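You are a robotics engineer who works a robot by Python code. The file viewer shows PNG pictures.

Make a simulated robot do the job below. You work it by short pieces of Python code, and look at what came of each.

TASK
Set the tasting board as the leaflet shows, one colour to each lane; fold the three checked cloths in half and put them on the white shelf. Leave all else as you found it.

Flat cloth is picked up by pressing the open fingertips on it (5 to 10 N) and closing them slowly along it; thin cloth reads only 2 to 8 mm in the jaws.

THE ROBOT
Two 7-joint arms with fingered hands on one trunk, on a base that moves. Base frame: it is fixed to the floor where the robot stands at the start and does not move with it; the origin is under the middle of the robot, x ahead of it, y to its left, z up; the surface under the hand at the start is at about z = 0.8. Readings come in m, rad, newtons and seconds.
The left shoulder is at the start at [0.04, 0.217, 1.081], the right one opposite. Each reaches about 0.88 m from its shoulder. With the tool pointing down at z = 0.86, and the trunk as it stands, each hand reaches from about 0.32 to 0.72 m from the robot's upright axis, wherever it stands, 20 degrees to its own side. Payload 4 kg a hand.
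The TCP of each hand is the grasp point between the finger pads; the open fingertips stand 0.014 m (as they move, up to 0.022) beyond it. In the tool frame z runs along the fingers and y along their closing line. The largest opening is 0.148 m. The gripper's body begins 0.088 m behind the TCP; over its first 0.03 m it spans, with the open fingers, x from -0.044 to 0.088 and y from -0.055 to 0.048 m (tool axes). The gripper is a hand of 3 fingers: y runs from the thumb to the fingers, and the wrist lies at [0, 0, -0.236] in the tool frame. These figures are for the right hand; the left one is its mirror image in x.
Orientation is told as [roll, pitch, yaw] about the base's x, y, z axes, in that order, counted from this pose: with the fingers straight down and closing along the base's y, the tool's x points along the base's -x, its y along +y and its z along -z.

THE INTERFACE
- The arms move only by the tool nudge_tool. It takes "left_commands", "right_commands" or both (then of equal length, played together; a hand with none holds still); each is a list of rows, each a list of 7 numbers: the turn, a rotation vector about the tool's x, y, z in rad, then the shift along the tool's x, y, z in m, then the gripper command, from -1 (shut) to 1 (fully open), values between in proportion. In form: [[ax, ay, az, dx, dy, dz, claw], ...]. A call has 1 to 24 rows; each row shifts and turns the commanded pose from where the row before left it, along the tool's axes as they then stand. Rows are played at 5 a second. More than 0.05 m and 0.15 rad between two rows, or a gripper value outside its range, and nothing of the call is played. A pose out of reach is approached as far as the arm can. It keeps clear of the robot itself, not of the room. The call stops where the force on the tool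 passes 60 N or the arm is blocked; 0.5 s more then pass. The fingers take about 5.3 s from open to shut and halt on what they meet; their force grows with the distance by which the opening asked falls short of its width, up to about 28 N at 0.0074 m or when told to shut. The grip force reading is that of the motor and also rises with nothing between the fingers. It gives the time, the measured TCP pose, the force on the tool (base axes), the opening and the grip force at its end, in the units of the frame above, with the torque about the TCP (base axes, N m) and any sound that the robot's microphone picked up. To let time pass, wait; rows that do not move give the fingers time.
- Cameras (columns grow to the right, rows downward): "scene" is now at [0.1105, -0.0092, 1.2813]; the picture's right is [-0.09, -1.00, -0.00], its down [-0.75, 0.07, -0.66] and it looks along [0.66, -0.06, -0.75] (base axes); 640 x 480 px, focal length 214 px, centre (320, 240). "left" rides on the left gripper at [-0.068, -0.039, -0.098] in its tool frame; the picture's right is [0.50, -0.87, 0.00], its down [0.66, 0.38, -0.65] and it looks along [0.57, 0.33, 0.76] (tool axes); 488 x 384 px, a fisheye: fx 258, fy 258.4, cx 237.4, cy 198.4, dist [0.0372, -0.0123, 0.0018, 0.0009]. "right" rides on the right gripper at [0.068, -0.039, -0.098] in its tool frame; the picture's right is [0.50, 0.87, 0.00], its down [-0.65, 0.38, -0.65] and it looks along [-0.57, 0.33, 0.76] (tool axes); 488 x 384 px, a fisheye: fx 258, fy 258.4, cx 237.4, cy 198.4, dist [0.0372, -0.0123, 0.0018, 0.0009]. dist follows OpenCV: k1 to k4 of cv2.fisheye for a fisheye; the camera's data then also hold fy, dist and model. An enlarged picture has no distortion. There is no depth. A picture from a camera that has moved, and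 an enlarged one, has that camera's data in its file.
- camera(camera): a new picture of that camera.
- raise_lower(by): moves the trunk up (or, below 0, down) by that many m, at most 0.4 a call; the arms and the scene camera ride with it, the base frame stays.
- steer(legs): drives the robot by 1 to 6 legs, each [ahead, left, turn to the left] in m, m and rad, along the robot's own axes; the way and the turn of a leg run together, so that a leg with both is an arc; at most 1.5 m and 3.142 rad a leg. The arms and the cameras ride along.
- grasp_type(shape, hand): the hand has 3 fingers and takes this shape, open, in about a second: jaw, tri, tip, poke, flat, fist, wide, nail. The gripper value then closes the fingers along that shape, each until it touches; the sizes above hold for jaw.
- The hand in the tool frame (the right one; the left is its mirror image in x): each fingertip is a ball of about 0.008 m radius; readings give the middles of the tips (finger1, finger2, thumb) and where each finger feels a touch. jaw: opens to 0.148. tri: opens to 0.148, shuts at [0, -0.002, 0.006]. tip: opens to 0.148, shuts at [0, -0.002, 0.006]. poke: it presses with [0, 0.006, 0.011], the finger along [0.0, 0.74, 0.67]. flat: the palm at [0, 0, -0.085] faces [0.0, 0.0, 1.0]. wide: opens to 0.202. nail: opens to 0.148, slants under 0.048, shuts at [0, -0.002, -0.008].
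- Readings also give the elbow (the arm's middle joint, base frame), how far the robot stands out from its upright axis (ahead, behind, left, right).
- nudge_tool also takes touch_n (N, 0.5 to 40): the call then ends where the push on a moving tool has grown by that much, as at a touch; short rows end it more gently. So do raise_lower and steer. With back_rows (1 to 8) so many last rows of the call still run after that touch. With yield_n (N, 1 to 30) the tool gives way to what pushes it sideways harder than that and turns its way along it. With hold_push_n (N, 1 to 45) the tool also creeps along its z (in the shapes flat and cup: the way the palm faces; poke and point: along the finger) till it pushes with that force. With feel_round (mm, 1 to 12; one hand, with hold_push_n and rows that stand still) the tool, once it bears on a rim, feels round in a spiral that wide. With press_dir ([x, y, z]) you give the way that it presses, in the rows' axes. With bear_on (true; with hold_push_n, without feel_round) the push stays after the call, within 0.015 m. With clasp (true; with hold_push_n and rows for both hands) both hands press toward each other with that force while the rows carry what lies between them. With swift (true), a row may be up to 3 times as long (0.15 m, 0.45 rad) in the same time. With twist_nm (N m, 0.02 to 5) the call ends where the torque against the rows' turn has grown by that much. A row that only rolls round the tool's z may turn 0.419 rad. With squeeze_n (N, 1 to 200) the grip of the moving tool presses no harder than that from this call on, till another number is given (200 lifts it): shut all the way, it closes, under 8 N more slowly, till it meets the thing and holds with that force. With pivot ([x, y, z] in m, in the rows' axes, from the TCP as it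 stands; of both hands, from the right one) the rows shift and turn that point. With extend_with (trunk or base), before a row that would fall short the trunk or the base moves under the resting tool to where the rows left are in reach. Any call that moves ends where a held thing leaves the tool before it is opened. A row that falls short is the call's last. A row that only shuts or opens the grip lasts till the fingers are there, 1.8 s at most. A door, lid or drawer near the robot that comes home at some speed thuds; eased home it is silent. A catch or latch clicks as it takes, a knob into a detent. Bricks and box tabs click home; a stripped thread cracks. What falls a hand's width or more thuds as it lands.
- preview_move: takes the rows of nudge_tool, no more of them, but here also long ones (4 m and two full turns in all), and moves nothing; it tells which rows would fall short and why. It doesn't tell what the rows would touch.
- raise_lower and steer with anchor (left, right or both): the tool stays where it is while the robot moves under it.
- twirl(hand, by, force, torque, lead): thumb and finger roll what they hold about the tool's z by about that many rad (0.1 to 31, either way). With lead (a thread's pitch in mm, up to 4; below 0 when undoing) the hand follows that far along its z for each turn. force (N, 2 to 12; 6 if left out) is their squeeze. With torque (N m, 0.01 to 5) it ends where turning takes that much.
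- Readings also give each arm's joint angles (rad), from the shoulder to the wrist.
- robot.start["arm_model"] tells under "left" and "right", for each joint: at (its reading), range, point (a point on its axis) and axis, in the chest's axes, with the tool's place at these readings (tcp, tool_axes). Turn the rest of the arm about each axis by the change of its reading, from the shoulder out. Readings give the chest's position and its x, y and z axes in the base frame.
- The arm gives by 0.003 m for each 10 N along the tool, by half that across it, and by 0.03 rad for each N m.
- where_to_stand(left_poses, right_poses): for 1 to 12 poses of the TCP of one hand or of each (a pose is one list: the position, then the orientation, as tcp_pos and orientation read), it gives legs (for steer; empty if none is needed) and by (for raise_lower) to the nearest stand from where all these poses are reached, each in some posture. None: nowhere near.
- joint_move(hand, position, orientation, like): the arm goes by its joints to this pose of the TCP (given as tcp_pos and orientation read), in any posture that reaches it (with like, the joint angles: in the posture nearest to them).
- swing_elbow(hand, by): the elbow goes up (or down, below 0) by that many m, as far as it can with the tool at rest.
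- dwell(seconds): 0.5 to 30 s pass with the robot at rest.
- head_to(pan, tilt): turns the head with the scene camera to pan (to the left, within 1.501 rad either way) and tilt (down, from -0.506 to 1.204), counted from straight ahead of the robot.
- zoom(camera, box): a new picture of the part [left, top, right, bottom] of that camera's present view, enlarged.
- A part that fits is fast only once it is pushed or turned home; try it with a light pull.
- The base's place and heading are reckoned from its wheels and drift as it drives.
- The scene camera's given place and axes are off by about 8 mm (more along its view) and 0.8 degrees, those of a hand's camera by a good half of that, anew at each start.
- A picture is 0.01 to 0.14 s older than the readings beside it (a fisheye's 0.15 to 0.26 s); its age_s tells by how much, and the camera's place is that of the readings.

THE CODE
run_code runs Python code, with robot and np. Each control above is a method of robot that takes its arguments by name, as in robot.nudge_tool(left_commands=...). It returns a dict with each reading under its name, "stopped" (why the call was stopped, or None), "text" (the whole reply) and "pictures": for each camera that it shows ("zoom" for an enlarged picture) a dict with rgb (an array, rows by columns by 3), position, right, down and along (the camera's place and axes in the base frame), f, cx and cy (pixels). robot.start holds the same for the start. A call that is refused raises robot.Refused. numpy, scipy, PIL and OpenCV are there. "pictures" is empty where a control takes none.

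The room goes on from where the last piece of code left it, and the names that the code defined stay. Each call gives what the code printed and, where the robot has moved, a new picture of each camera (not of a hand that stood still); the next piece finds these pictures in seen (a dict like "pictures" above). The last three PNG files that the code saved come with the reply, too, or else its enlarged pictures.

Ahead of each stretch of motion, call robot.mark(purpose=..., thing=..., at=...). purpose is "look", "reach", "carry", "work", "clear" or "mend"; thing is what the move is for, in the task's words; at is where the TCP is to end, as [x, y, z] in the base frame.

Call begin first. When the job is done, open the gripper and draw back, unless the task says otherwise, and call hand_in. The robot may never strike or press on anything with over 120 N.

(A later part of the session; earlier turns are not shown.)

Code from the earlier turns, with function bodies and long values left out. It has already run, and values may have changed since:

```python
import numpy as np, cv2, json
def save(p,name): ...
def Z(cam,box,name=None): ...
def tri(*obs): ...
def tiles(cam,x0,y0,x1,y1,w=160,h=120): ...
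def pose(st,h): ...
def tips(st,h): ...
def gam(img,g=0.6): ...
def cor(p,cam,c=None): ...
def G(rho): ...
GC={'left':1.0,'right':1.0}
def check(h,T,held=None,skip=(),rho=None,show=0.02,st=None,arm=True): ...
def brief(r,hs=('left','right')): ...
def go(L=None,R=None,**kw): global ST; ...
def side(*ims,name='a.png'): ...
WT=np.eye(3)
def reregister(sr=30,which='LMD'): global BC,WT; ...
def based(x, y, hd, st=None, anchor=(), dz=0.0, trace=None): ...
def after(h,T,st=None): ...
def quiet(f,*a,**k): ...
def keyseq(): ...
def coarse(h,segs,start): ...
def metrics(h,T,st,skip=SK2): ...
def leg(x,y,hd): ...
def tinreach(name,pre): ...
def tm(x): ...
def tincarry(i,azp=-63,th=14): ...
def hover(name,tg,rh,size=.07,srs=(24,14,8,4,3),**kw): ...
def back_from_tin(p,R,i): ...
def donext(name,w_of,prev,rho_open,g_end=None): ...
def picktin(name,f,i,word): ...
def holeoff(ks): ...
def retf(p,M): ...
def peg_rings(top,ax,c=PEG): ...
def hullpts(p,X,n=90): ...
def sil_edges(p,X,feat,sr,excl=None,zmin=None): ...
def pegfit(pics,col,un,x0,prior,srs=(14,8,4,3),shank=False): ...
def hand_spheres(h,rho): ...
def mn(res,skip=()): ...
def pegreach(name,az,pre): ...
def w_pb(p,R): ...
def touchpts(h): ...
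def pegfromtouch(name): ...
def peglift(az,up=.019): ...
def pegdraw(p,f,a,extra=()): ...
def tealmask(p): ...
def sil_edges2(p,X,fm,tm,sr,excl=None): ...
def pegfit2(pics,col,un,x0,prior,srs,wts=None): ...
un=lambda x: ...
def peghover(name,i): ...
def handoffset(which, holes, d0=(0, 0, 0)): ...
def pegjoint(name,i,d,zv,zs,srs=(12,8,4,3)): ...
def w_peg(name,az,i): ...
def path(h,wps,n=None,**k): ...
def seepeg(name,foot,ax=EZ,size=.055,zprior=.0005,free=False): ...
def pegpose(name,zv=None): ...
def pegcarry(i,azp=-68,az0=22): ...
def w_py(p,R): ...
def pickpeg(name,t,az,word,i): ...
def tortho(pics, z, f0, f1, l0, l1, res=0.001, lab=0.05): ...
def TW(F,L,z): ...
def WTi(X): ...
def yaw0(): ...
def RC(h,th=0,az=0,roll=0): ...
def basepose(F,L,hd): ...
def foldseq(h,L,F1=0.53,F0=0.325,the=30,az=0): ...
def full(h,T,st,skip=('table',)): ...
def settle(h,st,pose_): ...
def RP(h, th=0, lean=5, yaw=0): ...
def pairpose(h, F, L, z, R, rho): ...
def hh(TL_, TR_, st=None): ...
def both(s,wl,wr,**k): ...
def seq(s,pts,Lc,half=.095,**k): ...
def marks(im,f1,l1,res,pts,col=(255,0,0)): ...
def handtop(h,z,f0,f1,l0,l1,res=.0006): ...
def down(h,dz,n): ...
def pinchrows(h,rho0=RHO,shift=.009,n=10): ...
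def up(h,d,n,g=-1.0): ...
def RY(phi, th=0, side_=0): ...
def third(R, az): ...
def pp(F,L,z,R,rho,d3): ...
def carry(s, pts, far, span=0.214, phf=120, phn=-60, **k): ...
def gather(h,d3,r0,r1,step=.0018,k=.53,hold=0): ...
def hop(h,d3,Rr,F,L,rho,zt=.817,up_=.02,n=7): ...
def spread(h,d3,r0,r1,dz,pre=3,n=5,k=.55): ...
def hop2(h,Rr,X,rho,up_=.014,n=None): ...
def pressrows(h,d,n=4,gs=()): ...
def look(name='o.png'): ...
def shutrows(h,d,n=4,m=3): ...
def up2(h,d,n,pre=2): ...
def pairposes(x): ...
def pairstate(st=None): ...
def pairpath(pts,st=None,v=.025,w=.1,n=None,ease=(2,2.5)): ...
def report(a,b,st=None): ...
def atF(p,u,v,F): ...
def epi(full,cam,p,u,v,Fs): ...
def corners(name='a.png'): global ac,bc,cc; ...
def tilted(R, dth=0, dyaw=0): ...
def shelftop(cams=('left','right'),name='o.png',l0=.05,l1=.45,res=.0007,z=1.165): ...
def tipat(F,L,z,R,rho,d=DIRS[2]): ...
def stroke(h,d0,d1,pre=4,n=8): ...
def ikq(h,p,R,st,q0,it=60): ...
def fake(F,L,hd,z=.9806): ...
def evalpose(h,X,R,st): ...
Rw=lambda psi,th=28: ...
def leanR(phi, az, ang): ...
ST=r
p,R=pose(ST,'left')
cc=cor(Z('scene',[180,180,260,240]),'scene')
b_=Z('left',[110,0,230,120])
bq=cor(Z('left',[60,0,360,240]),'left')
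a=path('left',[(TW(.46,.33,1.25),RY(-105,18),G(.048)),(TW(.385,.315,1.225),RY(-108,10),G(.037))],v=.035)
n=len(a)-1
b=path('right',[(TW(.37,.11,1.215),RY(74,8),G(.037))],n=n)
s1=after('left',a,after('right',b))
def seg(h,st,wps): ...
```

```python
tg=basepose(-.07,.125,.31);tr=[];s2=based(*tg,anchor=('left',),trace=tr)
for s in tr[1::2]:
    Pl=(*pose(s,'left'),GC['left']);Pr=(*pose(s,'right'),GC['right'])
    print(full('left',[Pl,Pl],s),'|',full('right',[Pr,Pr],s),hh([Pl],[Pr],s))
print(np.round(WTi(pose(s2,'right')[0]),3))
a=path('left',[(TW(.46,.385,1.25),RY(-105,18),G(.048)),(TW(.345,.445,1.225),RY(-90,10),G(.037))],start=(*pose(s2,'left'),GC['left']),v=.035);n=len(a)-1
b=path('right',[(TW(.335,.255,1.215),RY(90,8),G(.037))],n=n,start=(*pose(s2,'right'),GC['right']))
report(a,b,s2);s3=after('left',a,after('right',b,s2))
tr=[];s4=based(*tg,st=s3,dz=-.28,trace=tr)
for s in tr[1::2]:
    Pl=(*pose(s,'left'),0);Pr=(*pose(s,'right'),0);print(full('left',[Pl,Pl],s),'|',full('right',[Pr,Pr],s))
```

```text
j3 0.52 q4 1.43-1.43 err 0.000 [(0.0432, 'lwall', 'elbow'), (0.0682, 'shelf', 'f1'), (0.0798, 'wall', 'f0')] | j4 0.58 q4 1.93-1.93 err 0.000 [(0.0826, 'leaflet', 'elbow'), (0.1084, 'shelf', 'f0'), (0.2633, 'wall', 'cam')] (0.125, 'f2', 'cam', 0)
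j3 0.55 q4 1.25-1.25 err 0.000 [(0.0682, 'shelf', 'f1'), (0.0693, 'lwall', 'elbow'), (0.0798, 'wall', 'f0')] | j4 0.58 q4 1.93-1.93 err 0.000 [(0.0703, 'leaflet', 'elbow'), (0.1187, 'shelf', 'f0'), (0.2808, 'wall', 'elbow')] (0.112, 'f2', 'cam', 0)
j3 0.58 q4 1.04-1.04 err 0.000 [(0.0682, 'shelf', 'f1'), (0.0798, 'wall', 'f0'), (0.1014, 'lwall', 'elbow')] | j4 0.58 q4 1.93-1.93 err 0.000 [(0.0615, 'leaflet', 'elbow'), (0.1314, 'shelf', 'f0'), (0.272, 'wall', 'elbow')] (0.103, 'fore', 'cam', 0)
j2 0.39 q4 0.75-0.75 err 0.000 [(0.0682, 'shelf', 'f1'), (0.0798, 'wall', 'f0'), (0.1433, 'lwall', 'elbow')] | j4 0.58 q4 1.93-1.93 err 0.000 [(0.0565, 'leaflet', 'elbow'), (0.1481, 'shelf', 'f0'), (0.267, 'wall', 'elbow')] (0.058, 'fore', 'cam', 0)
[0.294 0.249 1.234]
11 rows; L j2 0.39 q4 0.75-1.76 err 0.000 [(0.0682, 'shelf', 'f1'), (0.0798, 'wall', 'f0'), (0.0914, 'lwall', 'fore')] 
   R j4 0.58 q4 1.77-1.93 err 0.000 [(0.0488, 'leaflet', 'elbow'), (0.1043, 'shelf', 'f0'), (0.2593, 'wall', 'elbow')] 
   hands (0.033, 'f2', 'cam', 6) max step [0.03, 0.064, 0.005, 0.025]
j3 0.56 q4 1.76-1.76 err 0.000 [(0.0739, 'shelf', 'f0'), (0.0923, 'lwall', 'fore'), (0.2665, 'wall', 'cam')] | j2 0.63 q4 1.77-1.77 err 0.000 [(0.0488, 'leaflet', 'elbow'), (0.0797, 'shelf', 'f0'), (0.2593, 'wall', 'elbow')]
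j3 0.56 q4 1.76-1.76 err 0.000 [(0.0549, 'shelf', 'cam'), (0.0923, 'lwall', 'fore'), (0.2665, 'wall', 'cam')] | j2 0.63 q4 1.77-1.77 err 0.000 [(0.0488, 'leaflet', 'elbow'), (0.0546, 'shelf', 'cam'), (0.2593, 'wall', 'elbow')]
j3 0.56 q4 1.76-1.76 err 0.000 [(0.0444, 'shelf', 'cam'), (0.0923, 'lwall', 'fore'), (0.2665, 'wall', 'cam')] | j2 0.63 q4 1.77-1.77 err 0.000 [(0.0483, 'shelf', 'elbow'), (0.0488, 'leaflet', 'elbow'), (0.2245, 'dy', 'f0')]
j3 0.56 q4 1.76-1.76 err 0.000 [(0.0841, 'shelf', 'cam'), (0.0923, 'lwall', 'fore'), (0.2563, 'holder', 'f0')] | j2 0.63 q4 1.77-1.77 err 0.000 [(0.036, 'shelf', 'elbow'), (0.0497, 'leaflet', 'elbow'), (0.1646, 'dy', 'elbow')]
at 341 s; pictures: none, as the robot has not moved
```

```python
robot.mark(purpose='reach',thing='green checked cloth',at=[float(x) for x in TW(.43,.353,.817)])
r=robot.steer(legs=[leg(*tg)],anchor='left');ST=r;brief(r);print(r['robot x, y, heading'],tg)
if not r['stopped']:
    a=path('left',[(TW(.46,.385,1.25),RY(-105,18),G(.048)),(TW(.345,.45,1.225),RY(-90,10),G(.037))],v=.035);n=len(a)-1
    b=path('right',[(TW(.33,.255,1.215),RY(90,8),G(.037))],n=n)
    report(a,b)
    ok=min(mn(quiet(check,'left',a))[0],mn(quiet(check,'right',b))[0],hh(a,b)[0])>.02
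    print('ok',ok)
    if ok:
        r=go(L=a,R=b)
        if not r['stopped']:
            r=robot.raise_lower(by=-.28);ST=r;brief(r);print(r['trunk travel left (down, up)'])
```

```text
t 344.8 stopped None
  left [0.5895, 0.2635, 1.2492] [0.15, -0.269, -0.625] F [0.0, 0.7, 0.0] w 0.1008 gf 0.0 elb [0.262, 0.384, 1.425] q [2.096, -0.007, -1.965, 0.768, -1.573, 1.695, -2.173]
  right [0.3205, 0.2085, 1.2345] [-0.033, 0.208, -3.054] F [0.0, 0.5, -0.3] w 0.0436 gf 0.0 elb [0.337, -0.073, 1.444] q [2.122, 0.248, -1.461, 1.934, -1.85, 1.981, -0.401]
  > stops so far: 1
[-0.0572, 0.1294, 0.196] (np.float64(-0.055856126147636714), np.float64(0.12904004999546562), np.float64(0.19830673215997835))
11 rows; L j2 0.39 q4 0.76-1.76 err 0.000 [(0.0682, 'shelf', 'f1'), (0.0783, 'wall', 'f0'), (0.0883, 'lwall', 'fore')] 
   R j4 0.58 q4 1.78-1.93 err 0.000 [(0.0485, 'leaflet', 'elbow'), (0.1084, 'shelf', 'f0'), (0.259, 'wall', 'elbow')] 
   hands (0.036, 'f2', 'cam', 6) max step [0.03, 0.064, 0.005, 0.025]
ok True
left err mm [-1.2  2.3 -0.3] rot [-0.    -0.     0.002]
right err mm [-0.4  1.  -0.4] rot [-0.002 -0.001  0.002]
t 347.9 stopped None
  left [0.3916, 0.4081, 1.2247] [0.0, -0.175, -0.11] F [0.1, 0.1, 0.0] w 0.0583 gf 0.1 elb [0.132, 0.591, 1.453] q [2.321, 0.646, -1.99, 1.772, -1.614, 1.679, -1.382]
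  right [0.3557, 0.2146, 1.2146] [0.002, 0.141, 3.032] F [-0.5, 0.3, -0.2] w 0.0562 gf 0.2 elb [0.345, -0.061, 1.429] q [2.079, 0.22, -1.548, 1.778, -1.862, 2.009, -0.368]
  > left joints allow a turn about the tool's z of: [1.571, -4.363]
  > right joints allow a turn about the tool's z of: [3.84, -2.618]
  > stops so far: 1
t 352.0 stopped None
  left [0.391, 0.4069, 0.9453] [0.0, -0.176, -0.112] F [0.2, 0.0, 0.1] w 0.0583 gf 0.1 elb [0.132, 0.59, 1.175] q [2.327, 0.641, -2.0, 1.77, -1.604, 1.669, -1.382]
  right [0.3562, 0.2135, 0.9361] [0.002, 0.141, 3.032] F [-0.2, 0.0, -0.3] w 0.0562 gf 0.1 elb [0.345, -0.062, 1.149] q [2.079, 0.222, -1.546, 1.773, -1.866, 2.014, -0.377]
  > stops so far: 1
[-0.142, 0.364]
at 352 s; pictures: scene, right, left
```

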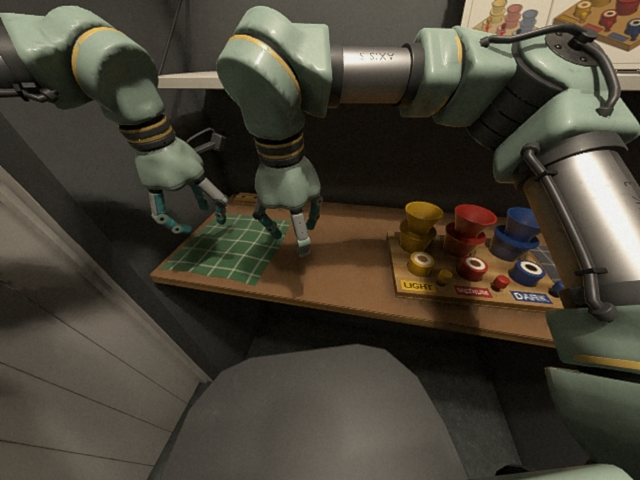

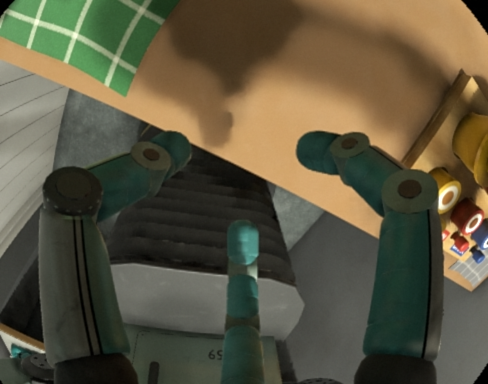

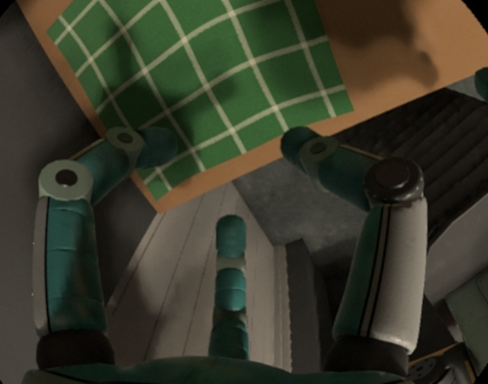

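```python
reregister();print(WT)
ps=[cor(p,'scene') for p in tiles('scene',150,200,310,300,w=110,h=82)]
i1=tortho(ps,0.802,0.27,0.59,0.30,0.63,res=0.0006)
i2=tortho([cor(robot.camera(camera='left')['pictures']['left'],'left')],0.802,0.27,0.59,0.30,0.63,res=0.0006)
side(i1,i2,name='o.png')
```

```text
drift mm/mrad [-0.2 -0.1 -1.4] 8 pts rms 0.3
drift mm/mrad [-0.   0.1 -0.2] 12 pts rms 0.39
[[ 1.      0.0013 -0.0003]
 [-0.0013  1.     -0.0024]
 [ 0.      0.      1.    ]]
at 352 s; pictures: o.png
```

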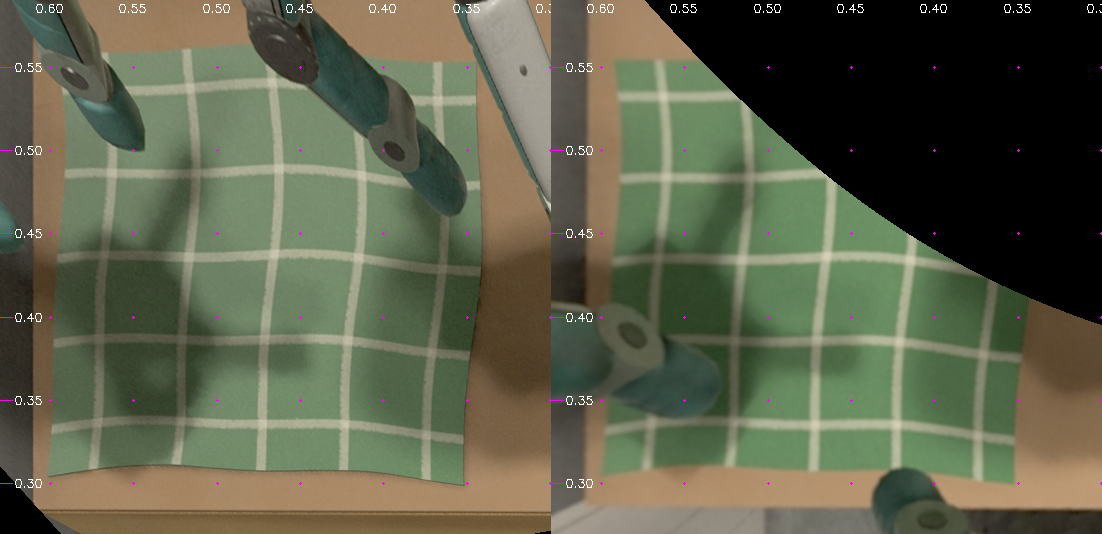

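```python
RHO=.037
b=path('right',[(TW(.385,.315,.885),RY(90,7)),(TW(.424,.347,.842),RY(90,2)),(TW(.431,.3495,.8235),RY(90))],v=.028);n=len(b)-1
a=path('left',[(TW(.36,.505,.89),RY(-90,7)),(TW(.39,.525,.86),RY(-90,4))],n=n)
report(a,b);print(metrics('left',a,ST));print(metrics('right',b,ST));print(quiet(check,'left',a)['lwall'])
```

```text
9 rows; L j3 0.45 q4 1.49-1.77 err 0.000 [(0.0213, 'lwall', 'fore'), (0.0487, 'shelf', 'wrist'), (0.1784, 'holder', 'f0')] 
   R j2 0.38 q4 1.11-1.77 err 0.000 [(0.0283, 'shelf', 'wrist'), (0.0508, 'leaflet', 'elbow'), (0.0915, 'dy', 'elbow')] 
   hands (0.046, 'f2', 'f2', 3) max step [0.019, 0.021, 0.028, 0.035]
margins [0.64 1.02 0.45 0.75 1.22 1.19 1.36] q4 1.49-1.77 err 0.000 shelf 0.089 lwall 0.021 rwall 1.011
margins [0.89 0.38 0.86 0.74 0.94 0.85 2.25] q4 1.11-1.77 err 0.000 shelf 0.035 lwall 0.264 rwall 0.495
(0.0213, 'fore', 9)
at 352 s; pictures: none, as the robot has not moved
```

```python
a=path('left',[(TW(.36,.50,.89),RY(-90,7)),(TW(.38,.517,.86),RY(-90,4))],n=n);print(hh(a,b))
robot.mark(purpose='reach',thing='green checked cloth',at=[float(x) for x in b[-1][0]-[0,0,.007]])
r=go(L=a,R=b)
print(np.round(WTi(tips(ST,'right')),4))
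side(handtop('right',.802,.36,.50,.30,.45,res=.0003),name='o.png')
```

```text
(0.041, 'f2', 'f2', 4)
left err mm [-0.5  0.9 -0.6] rot [-0.004  0.004  0.001]
right err mm [ 0.5 -0.4 -1.1] rot [-0.003 -0.003 -0.   ]
t 354.4 stopped None
  left [0.4353, 0.4692, 0.8594] [-0.004, -0.066, -0.112] F [0.1, -0.1, -0.2] w 0.0583 gf 0.1 elb [0.167, 0.596, 1.125] q [2.136, 0.635, -2.098, 1.553, -1.637, 1.632, -1.595]
  right [0.468, 0.2957, 0.8224] [0.003, 0.003, 3.028] F [-0.4, -0.1, 0.0] w 0.0562 gf 0.1 elb [0.364, 0.033, 1.06] q [1.827, -0.023, -1.723, 1.121, -1.876, 1.874, -0.74]
  > left joints allow a turn about the tool's z of: [1.396, -4.538]
  > right joints allow a turn about the tool's z of: [4.189, -2.269]
  > stops so far: 1
[[0.4628 0.3313 0.8168]
 [0.3985 0.3312 0.8165]
 [0.4321 0.3865 0.816 ]]
at 354 s; pictures: scene, right, left, o.png
```

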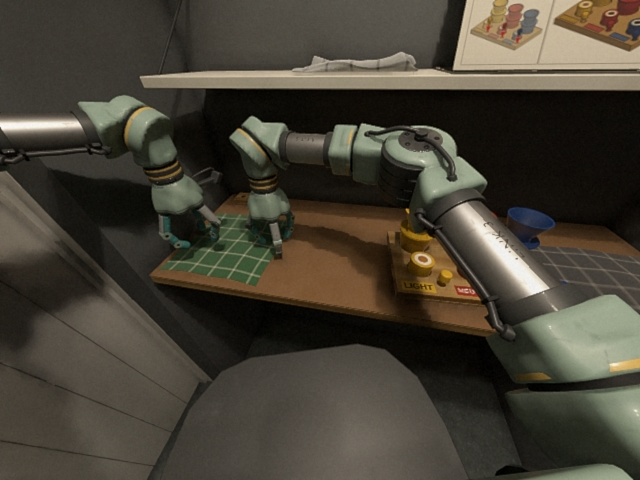

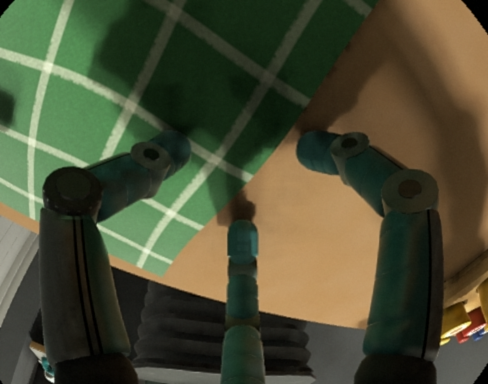

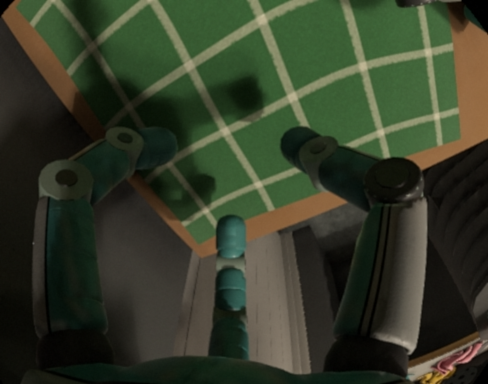

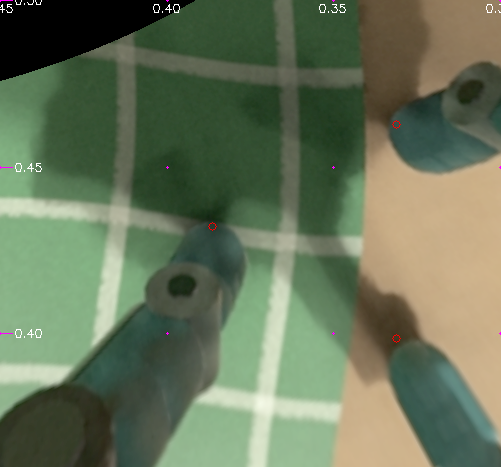

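```python
r=go(R=pressrows('right',(0,0,-.004),4,[-1.0]*6),hold_push_n=6,squeeze_n=7)
print(np.round(WTi(tips(ST,'right')),4),ST.get('right_touch'),ST['right_fingertips'])
a_=Z('right',[140,70,340,270]);c_=Z('scene',[225,205,305,265]);side(gam(a_['rgb']),gam(c_['rgb']),name='b.png')
side(handtop('right',.802,.34,.52,.28,.46,res=.0004),name='o.png')
```

```text
right err mm [ 0.4 -1.  -1.1] rot [ 0.003  0.003 -0.003]
t 359.6 stopped None
  right [0.4684, 0.2947, 0.8173] [0.0, 0.0, 3.025] F [-0.2, -3.7, 7.6] w 0.0119 gf 6.7 elb [0.365, 0.032, 1.056] q [1.817, -0.021, -1.723, 1.122, -1.878, 1.864, -0.735]
  > left_mean force: [0.04, -0.08, 0.03]
  > right_mean force: [-0.08, -1.92, 6.11]
  > right joints allow a turn about the tool's z of: [4.014, -2.269]
  > stops so far: 1
[[0.4375 0.3479 0.8101]
 [0.4258 0.3507 0.8101]
 [0.4318 0.3703 0.8132]] None [[0.0054, 0.0003, 0.0072], [-0.0063, -0.0025, 0.0072], [-0.0003, -0.0221, 0.0041]]
at 360 s; pictures: scene, right, b.png, o.png
```

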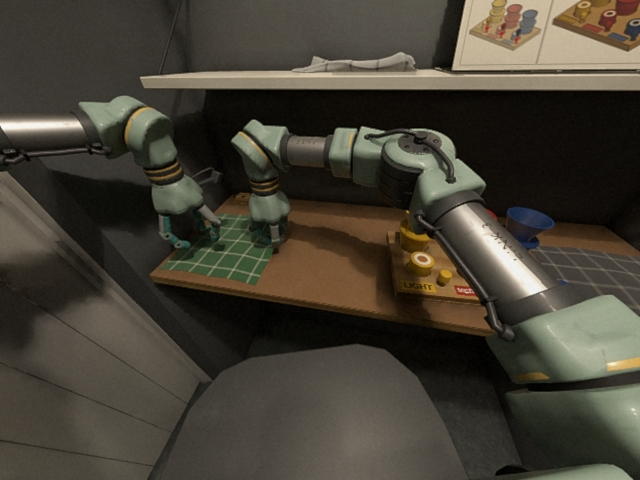

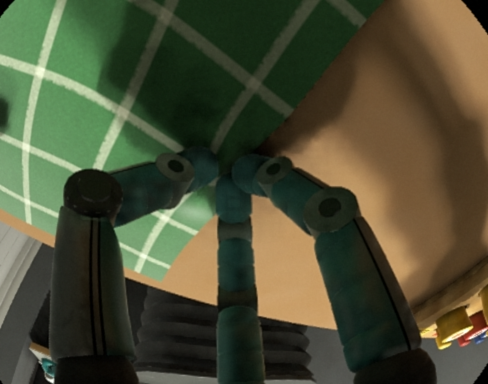

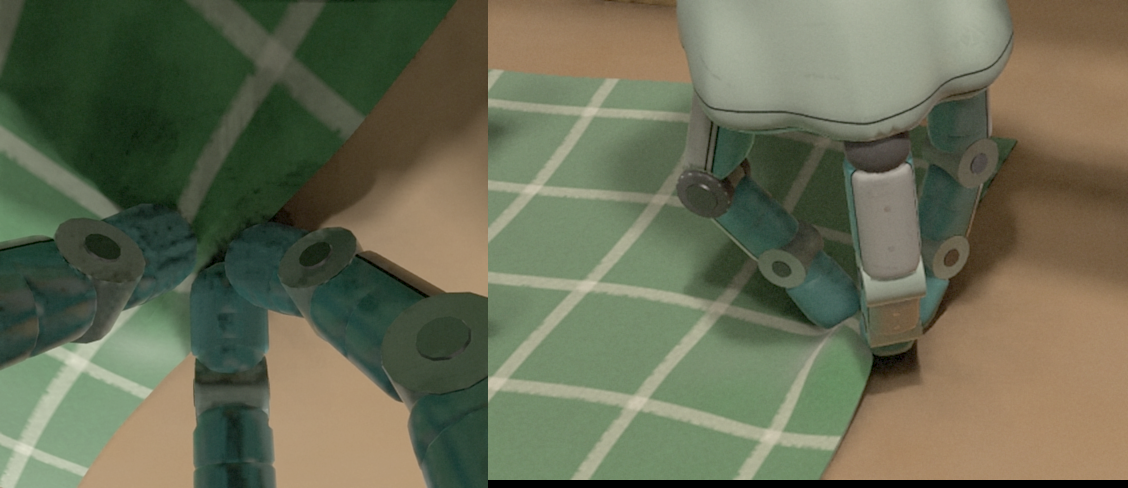

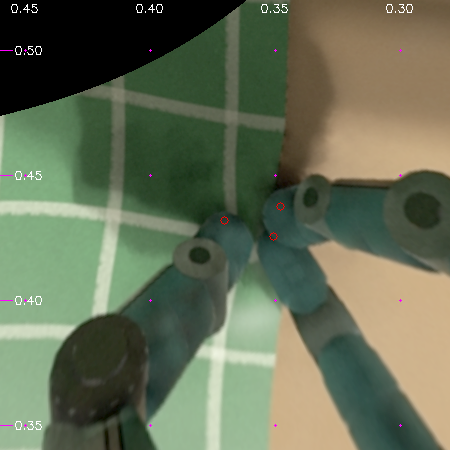

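```python
from PIL import Image
a=robot.camera(camera='right')['pictures']['right']['rgb']; Image.fromarray(a).resize((976,768),Image.BICUBIC).save('a.png')
b=robot.camera(camera='left')['pictures']['left']['rgb']; Image.fromarray(b).resize((976,768),Image.BICUBIC).save('b.png')
c=robot.camera(camera='scene')['pictures']['scene']['rgb']; Image.fromarray(c).resize((1280,960),Image.BICUBIC).save('c.png')
print(WTi(tips(ST,'right')))
```

```text
[[0.4375 0.3479 0.8101]
 [0.4258 0.3507 0.8101]
 [0.4318 0.3703 0.8132]]
at 360 s; pictures: a.png, b.png, c.png
```

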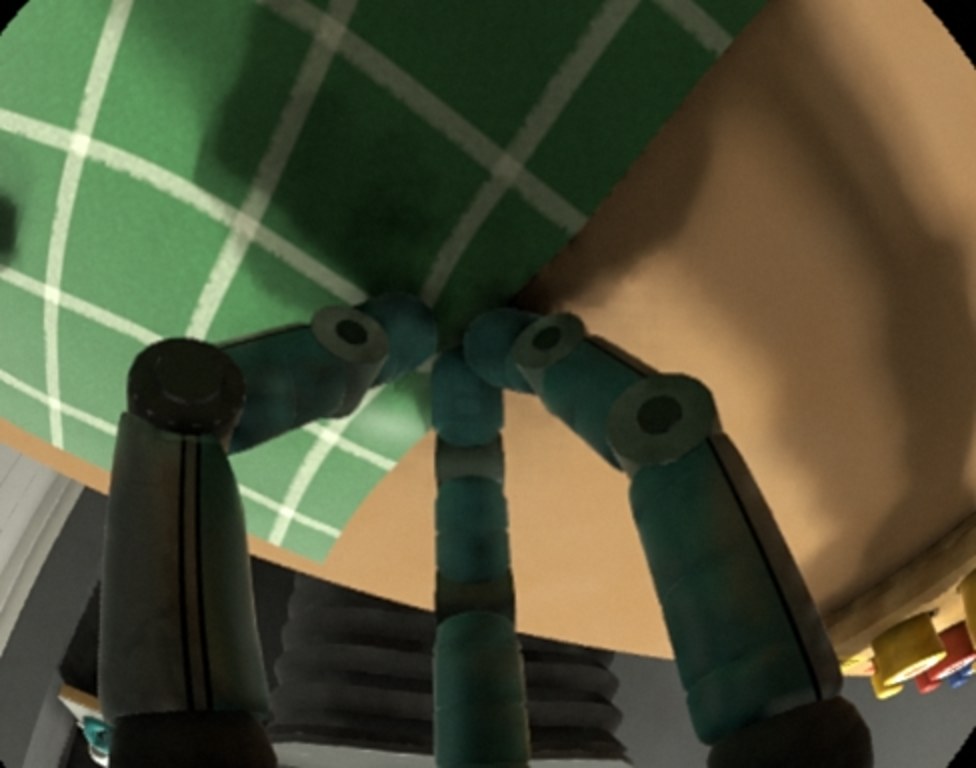

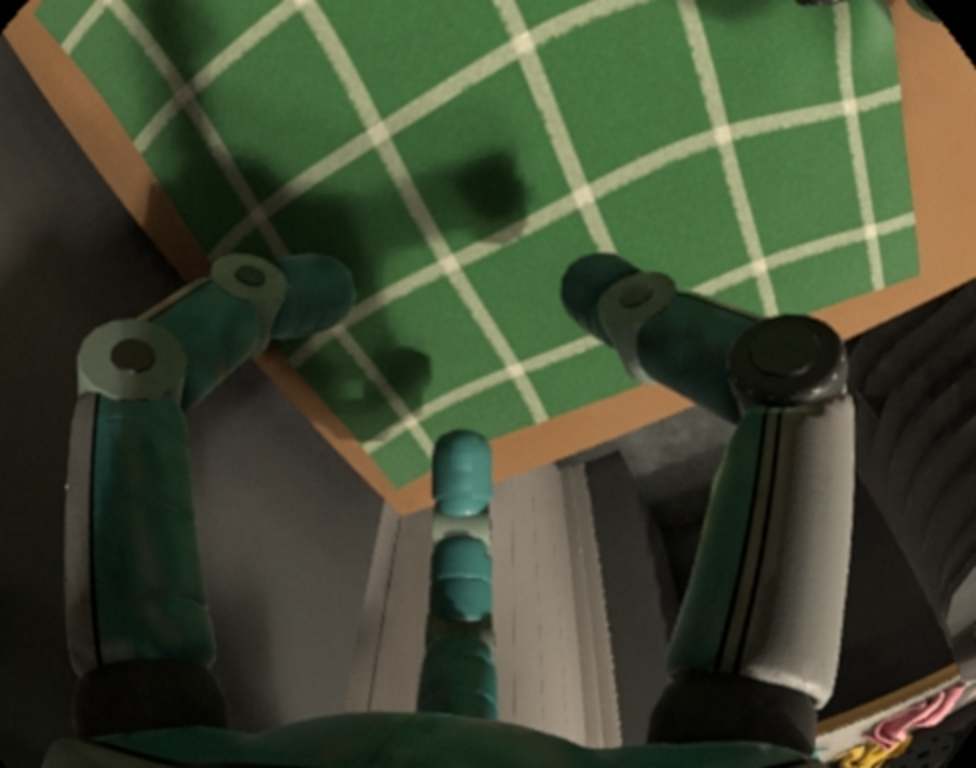

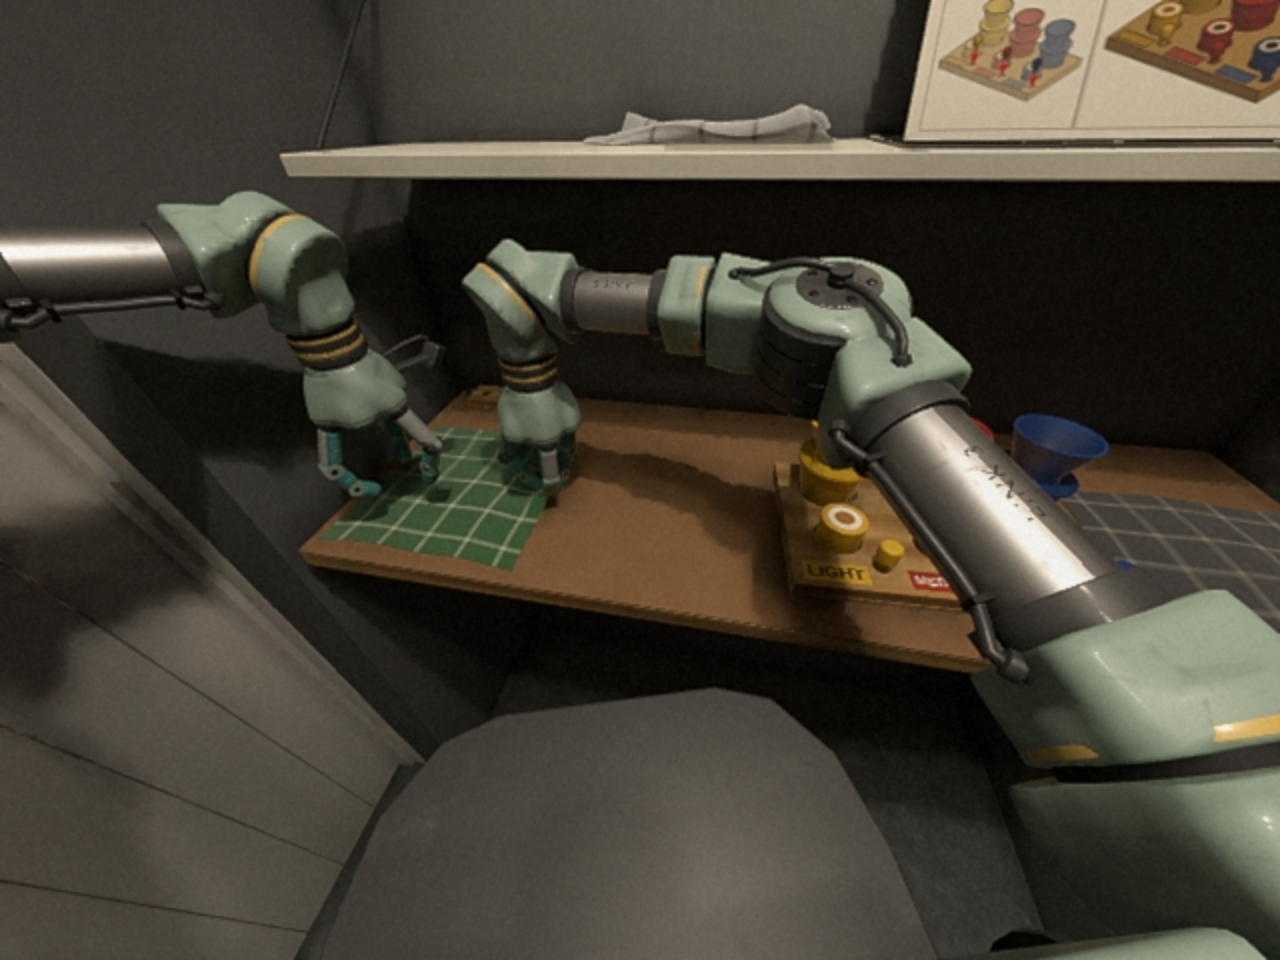

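```python
robot.mark(purpose='work',thing='green checked cloth',at=[round(float(x),3) for x in TW(.432,.348,.84)])
T=up2('right',(0,0,.022),7,pre=3)
r=go(R=T,squeeze_n=11)
look()
```

```text
right err mm [-0.1  1.  -3.8] rot [0.    0.002 0.003]
t 362.1 stopped None
  right [0.4683, 0.2957, 0.8355] [0.0, -0.002, 3.028] F [-0.3, 0.1, -0.8] w 0.0104 gf 11.5 elb [0.362, 0.033, 1.068] q [1.85, -0.026, -1.721, 1.101, -1.859, 1.894, -0.764]
  > right joints allow a turn about the tool's z of: [4.189, -2.094]
  > stops so far: 1
left [[0.412, 0.5367, 0.8556], [0.3482, 0.5352, 0.8513], [0.3801, 0.4799, 0.8535]] None [[-0.0318, 0.0193, 0.0059], [0.0322, 0.0177, 0.006], [0.0002, -0.0375, 0.0062]]
right [[0.4372, 0.3503, 0.8282], [0.4271, 0.3537, 0.8282], [0.4322, 0.3684, 0.8328]] None [[0.0054, -0.0011, 0.0073], [-0.0047, -0.0045, 0.0073], [0.0003, -0.0192, 0.0027]]
at 362 s; pictures: scene, right, o.png
```

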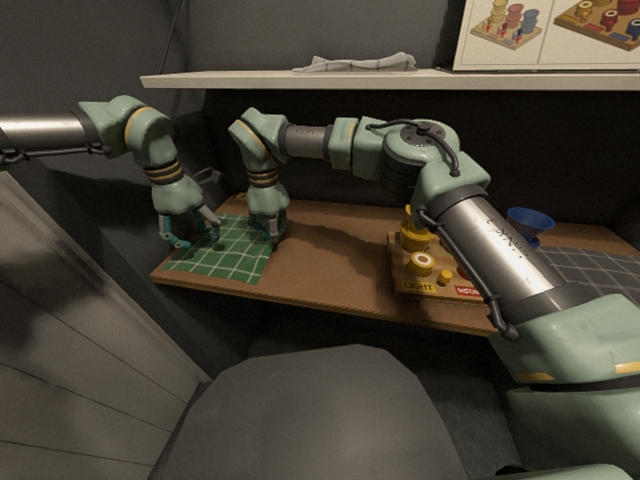

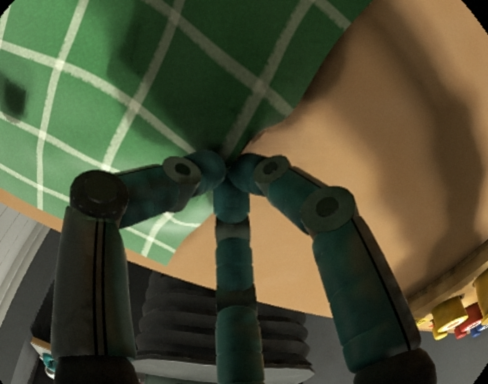

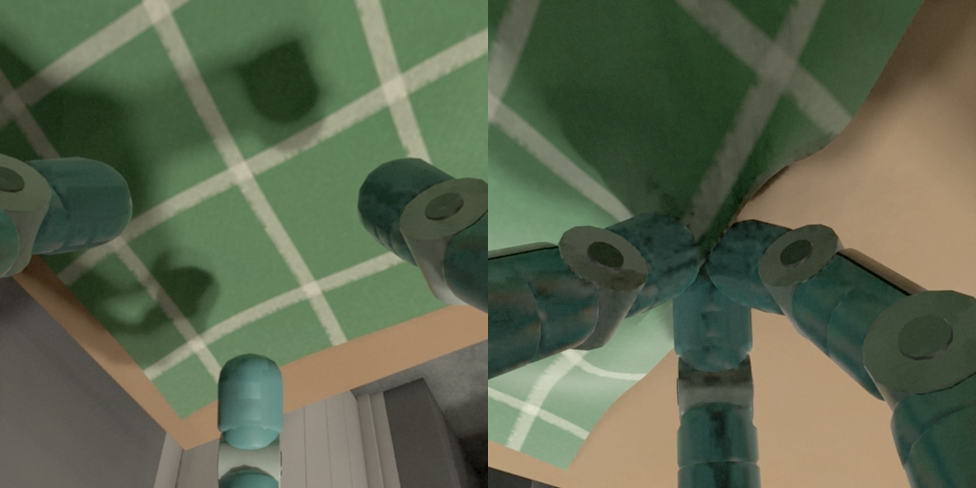

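```python
a=Z('scene',[210,190,320,290]); save(gam(a['rgb']),'a.png')
b=Z('left',[330,0,488,150]); save(gam(b['rgb']),'b.png')
pc=cor(robot.camera(camera='right')['pictures']['right'],'right')
pl=cor(robot.camera(camera='left')['pictures']['left'],'left')
side(marks(tortho([pc],.8015,.28,.6,.29,.63,res=.0006),.6,.63,.0006,WTi(tips(ST,'right'))[:,:2]),tortho([pl],.8015,.28,.6,.29,.63,res=.0006),name='c.png')
```

```text
at 362 s; pictures: a.png, b.png, c.png
```

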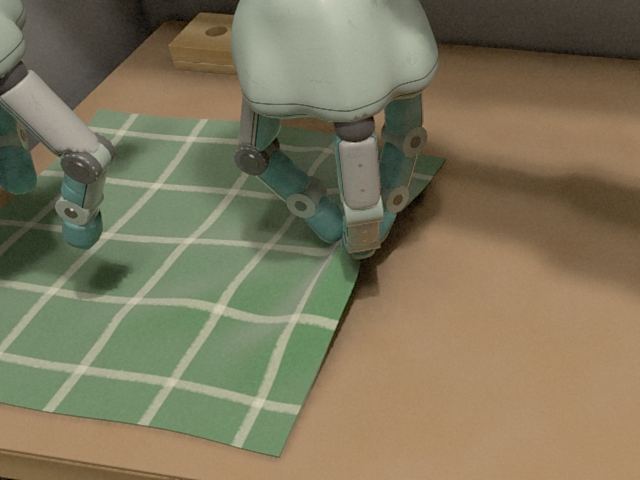

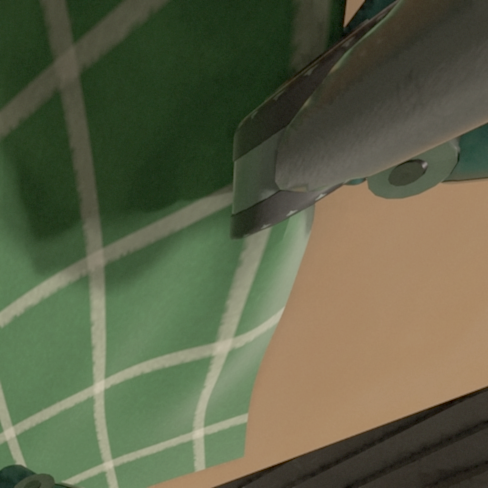

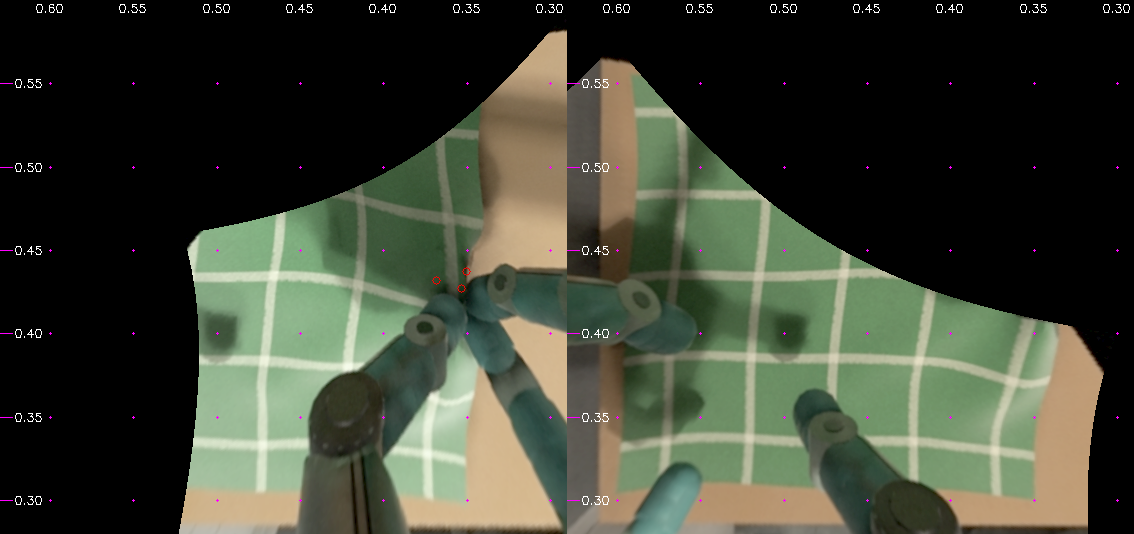

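```python
pR,RR=pose(ST,'right');pL,RL=pose(ST,'left')
print(WTi(pR),WTi(pL))
b=path('right',[(TW(.431,.262,.832),RR,-1.)],v=.011)
a=path('left',[(TW(.40,.50,.852),RY(-90,2),G(.037)),(TW(.433,.485,.838),RY(-90),G(.037))],n=len(b)-1)
report(a,b)
```

```text
[0.4319 0.3492 0.8355] [0.3799 0.5175 0.8595]
11 rows; L j3 0.47 q4 1.27-1.55 err 0.000 [(0.0237, 'shelf', 'wrist'), (0.0257, 'lwall', 'fore'), (0.1272, 'holder', 'f0')] 
   R j2 0.38 q4 1.10-1.46 err 0.000 [(0.0262, 'shelf', 'wrist'), (0.0574, 'leaflet', 'elbow'), (0.0818, 'dy', 'elbow')] 
   hands (0.06, 'f2', 'f2', 0) max step [0.008, 0.009, 0.01, 0.0]
at 362 s; pictures: none, as the robot has not moved
```

```python
robot.mark(purpose='work',thing='green checked cloth',at=[round(float(x),3) for x in TW(.431,.262,.832)])
r=go(L=a,R=b)
save(handtop('left',.8015,.28,.6,.24,.63),'a.png')
c=Z('scene',[170,180,350,315]); save(gam(c['rgb']),'b.png')
look()
```

```text
left err mm [ 0.5 -0.3 -0.5] rot [ 0.004 -0.002  0.001]
right err mm [-0.6  0.1  0. ] rot [0. 0. 0.]
t 364.8 stopped None
  left [0.4853, 0.4302, 0.8375] [0.004, -0.002, -0.112] F [0.3, 0.0, 0.3] w 0.0583 gf 0.1 elb [0.225, 0.538, 1.109] q [2.025, 0.429, -2.093, 1.281, -1.597, 1.681, -1.684]
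  right [0.457, 0.2093, 0.832] [0.0, -0.002, 3.028] F [-0.1, 0.5, -0.7] w 0.0104 gf 11.1 elb [0.377, -0.062, 1.073] q [1.866, 0.237, -1.71, 1.47, -1.871, 1.855, -0.646]
  > left joints allow a turn about the tool's z of: [1.222, -4.712]
  > right joints allow a turn about the tool's z of: [4.189, -2.269]
  > stops so far: 1
left [[0.4653, 0.5041, 0.8317], [0.4013, 0.5024, 0.8315], [0.4334, 0.4472, 0.8311]] None [[-0.0318, 0.0193, 0.0059], [0.0322, 0.0177, 0.006], [0.0002, -0.0375, 0.0062]]
right [[0.4358, 0.2631, 0.8247], [0.4257, 0.2665, 0.8247], [0.4307, 0.2812, 0.8293]] None [[0.0054, -0.0011, 0.0073], [-0.0047, -0.0045, 0.0073], [0.0003, -0.0192, 0.0027]]
at 365 s; pictures: scene, right, left, a.png, b.png, o.png
```

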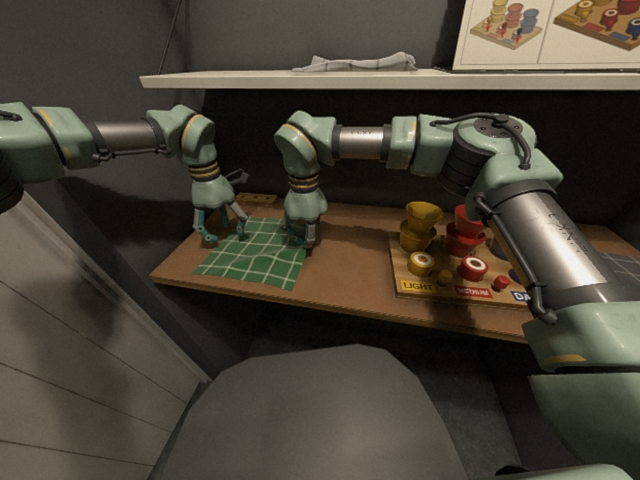

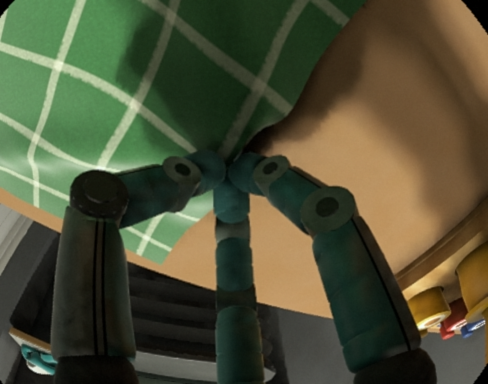

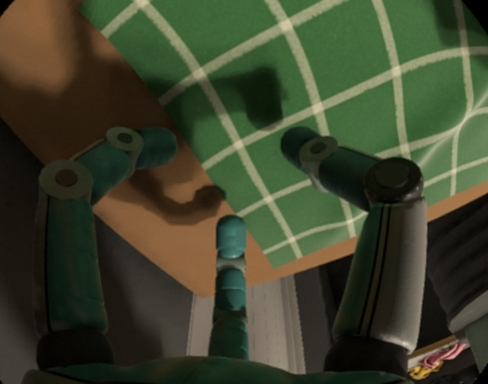

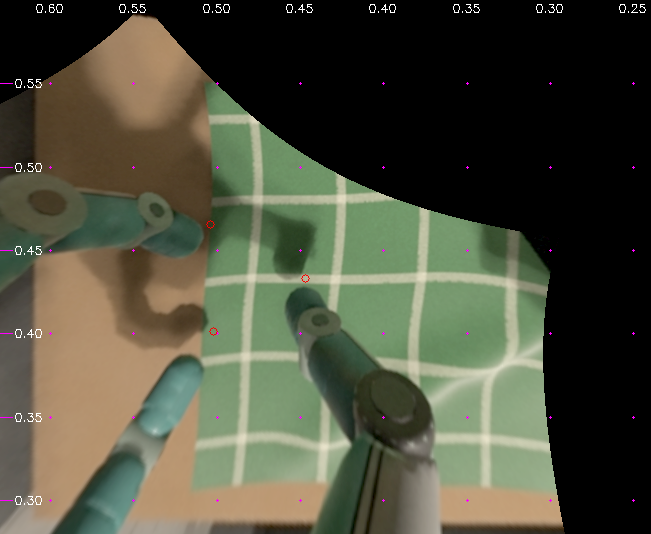

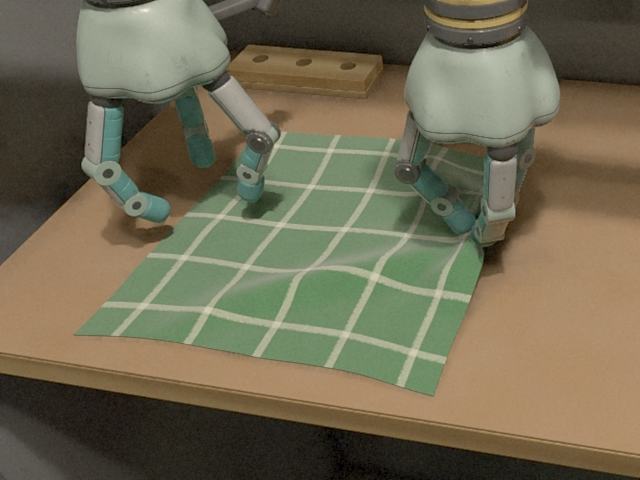

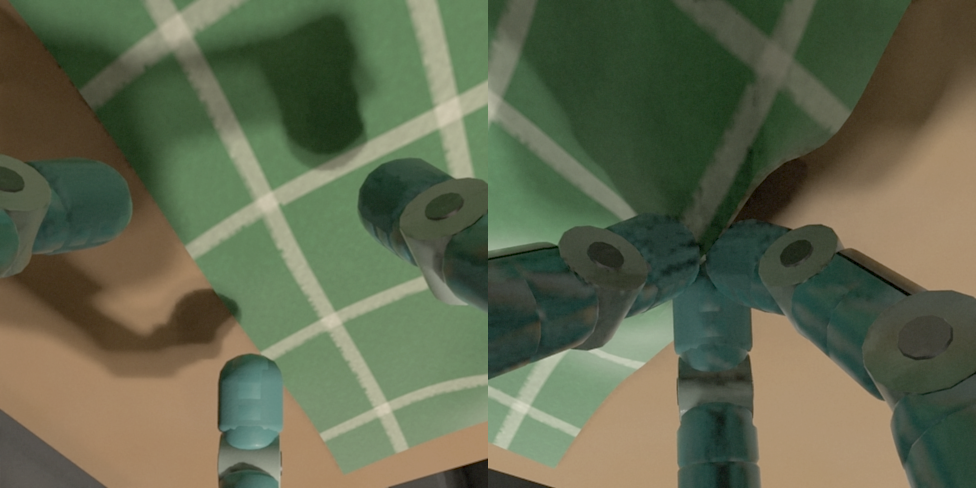

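```python
robot.mark(purpose='reach',thing='green checked cloth',at=[round(float(x),3) for x in TW(.432,.4995,.817)])
a=path('left',[(TW(.4322,.498,.826),RY(-90),G(.037)),(TW(.432,.4995,.8185),RY(-90),G(.037))],v=.008)
print(full('left',a,ST))
r=go(L=a)
r=go(L=pressrows('left',(0,0,-.002),n=4),hold_push_n=6)
print(np.round(WTi(tips(ST,'left')),4))
save(handtop('left',.8015,.36,.5,.42,.58,res=.0003),'a.png')
```

```text
j3 0.46 q4 1.27-1.28 err 0.000 [(0.0241, 'shelf', 'wrist'), (0.0276, 'lwall', 'fore'), (0.1215, 'holder', 'f0')]
left err mm [-0.3 -0.2  0.4] rot [ 0.004 -0.002  0.001]
t 366.4 stopped None
  left [0.4851, 0.4449, 0.8189] [0.004, -0.002, -0.112] F [0.3, 0.0, 0.1] w 0.0583 gf 0.0 elb [0.223, 0.548, 1.098] q [1.995, 0.457, -2.1, 1.288, -1.609, 1.648, -1.688]
  > left joints allow a turn about the tool's z of: [1.222, -4.712]
  > stops so far: 1
left err mm [ 0.2 -0.7 -1.4] rot [-0.006 -0.001 -0.002]
t 367.8 stopped None
  left [0.4853, 0.4442, 0.8155] [-0.002, -0.004, -0.114] F [-0.6, 0.1, 7.4] w 0.0572 gf 0.2 elb [0.224, 0.548, 1.095] q [1.986, 0.457, -2.098, 1.283, -1.607, 1.641, -1.689]
  > left_mean force: [-0.37, -0.29, 6.24]
  > left_touch: [-, [0.0319, 0.0174, 0.0153], -]
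  > right_mean force: [-0.14, 0.2, -0.34]
  > left joints allow a turn about the tool's z of: [1.222, -4.712]
  > stops so far: 1
[[0.4638 0.5179 0.8097]
 [0.3994 0.517  0.808 ]
 [0.4327 0.4624 0.809 ]]
at 368 s; pictures: scene, left, a.png
```

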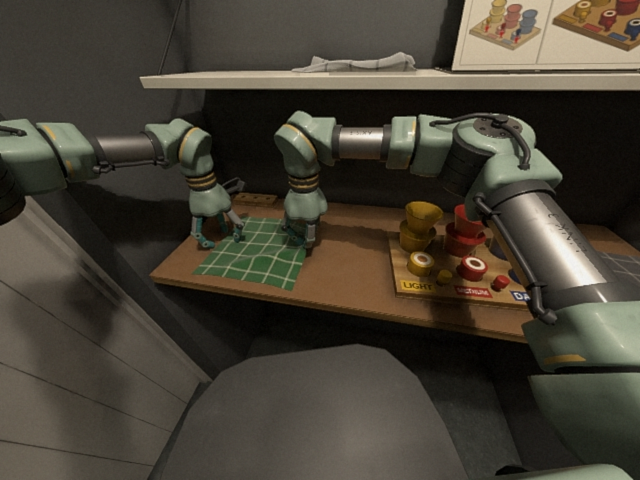

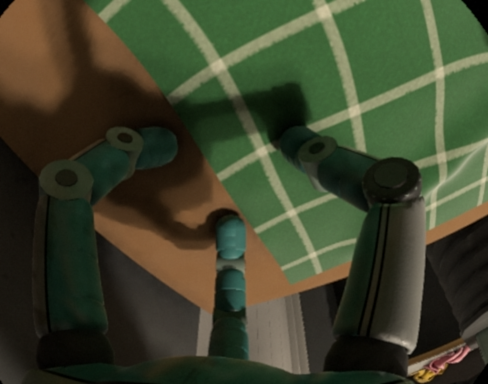

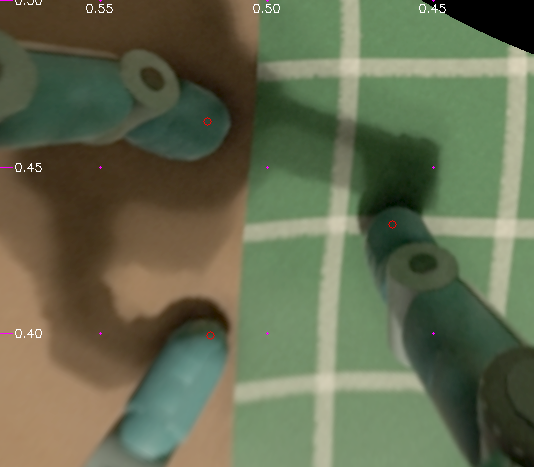

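```python
robot.mark(purpose='work',thing='green checked cloth',at=[round(float(x),3) for x in TW(.432,.491,.817)])
r=go(L=shutrows('left',(0,-.008,0),n=4,m=4),hold_push_n=6,squeeze_n=7)
print(np.round(WTi(tips(ST,'left')),4))
c=Z('scene',[170,180,290,270]); save(gam(c['rgb']),'b.png')
look()
```

```text
left err mm [0.9 1.6 0.6] rot [0.005 0.    0.001]
t 370.0 stopped None
  left [0.4853, 0.4379, 0.8161] [0.003, -0.003, -0.113] F [0.8, 1.7, 5.9] w 0.0292 gf 0.1 elb [0.226, 0.545, 1.096] q [1.988, 0.449, -2.094, 1.293, -1.611, 1.641, -1.669]
  > left_mean force: [-1.4, 2.28, 6.44]
  > right_mean force: [-0.36, -0.2, -0.42]
  > left joints allow a turn about the tool's z of: [1.222, -4.712]
  > stops so far: 1
[[0.4423 0.4989 0.8087]
 [0.4171 0.5019 0.8102]
 [0.4317 0.4607 0.81  ]]
left [[0.4423, 0.4989, 0.8087], [0.4171, 0.5019, 0.8102], [0.4317, 0.4607, 0.81]] None [[-0.0096, 0.0065, 0.0074], [0.0156, 0.0095, 0.0059], [0.001, -0.0317, 0.006]]
right [[0.4358, 0.263, 0.8245], [0.4257, 0.2664, 0.8245], [0.4307, 0.2811, 0.8291]] None [[0.0054, -0.0011, 0.0073], [-0.0047, -0.0045, 0.0073], [0.0003, -0.0192, 0.0027]]
at 371 s; pictures: scene, left, b.png, o.png
```

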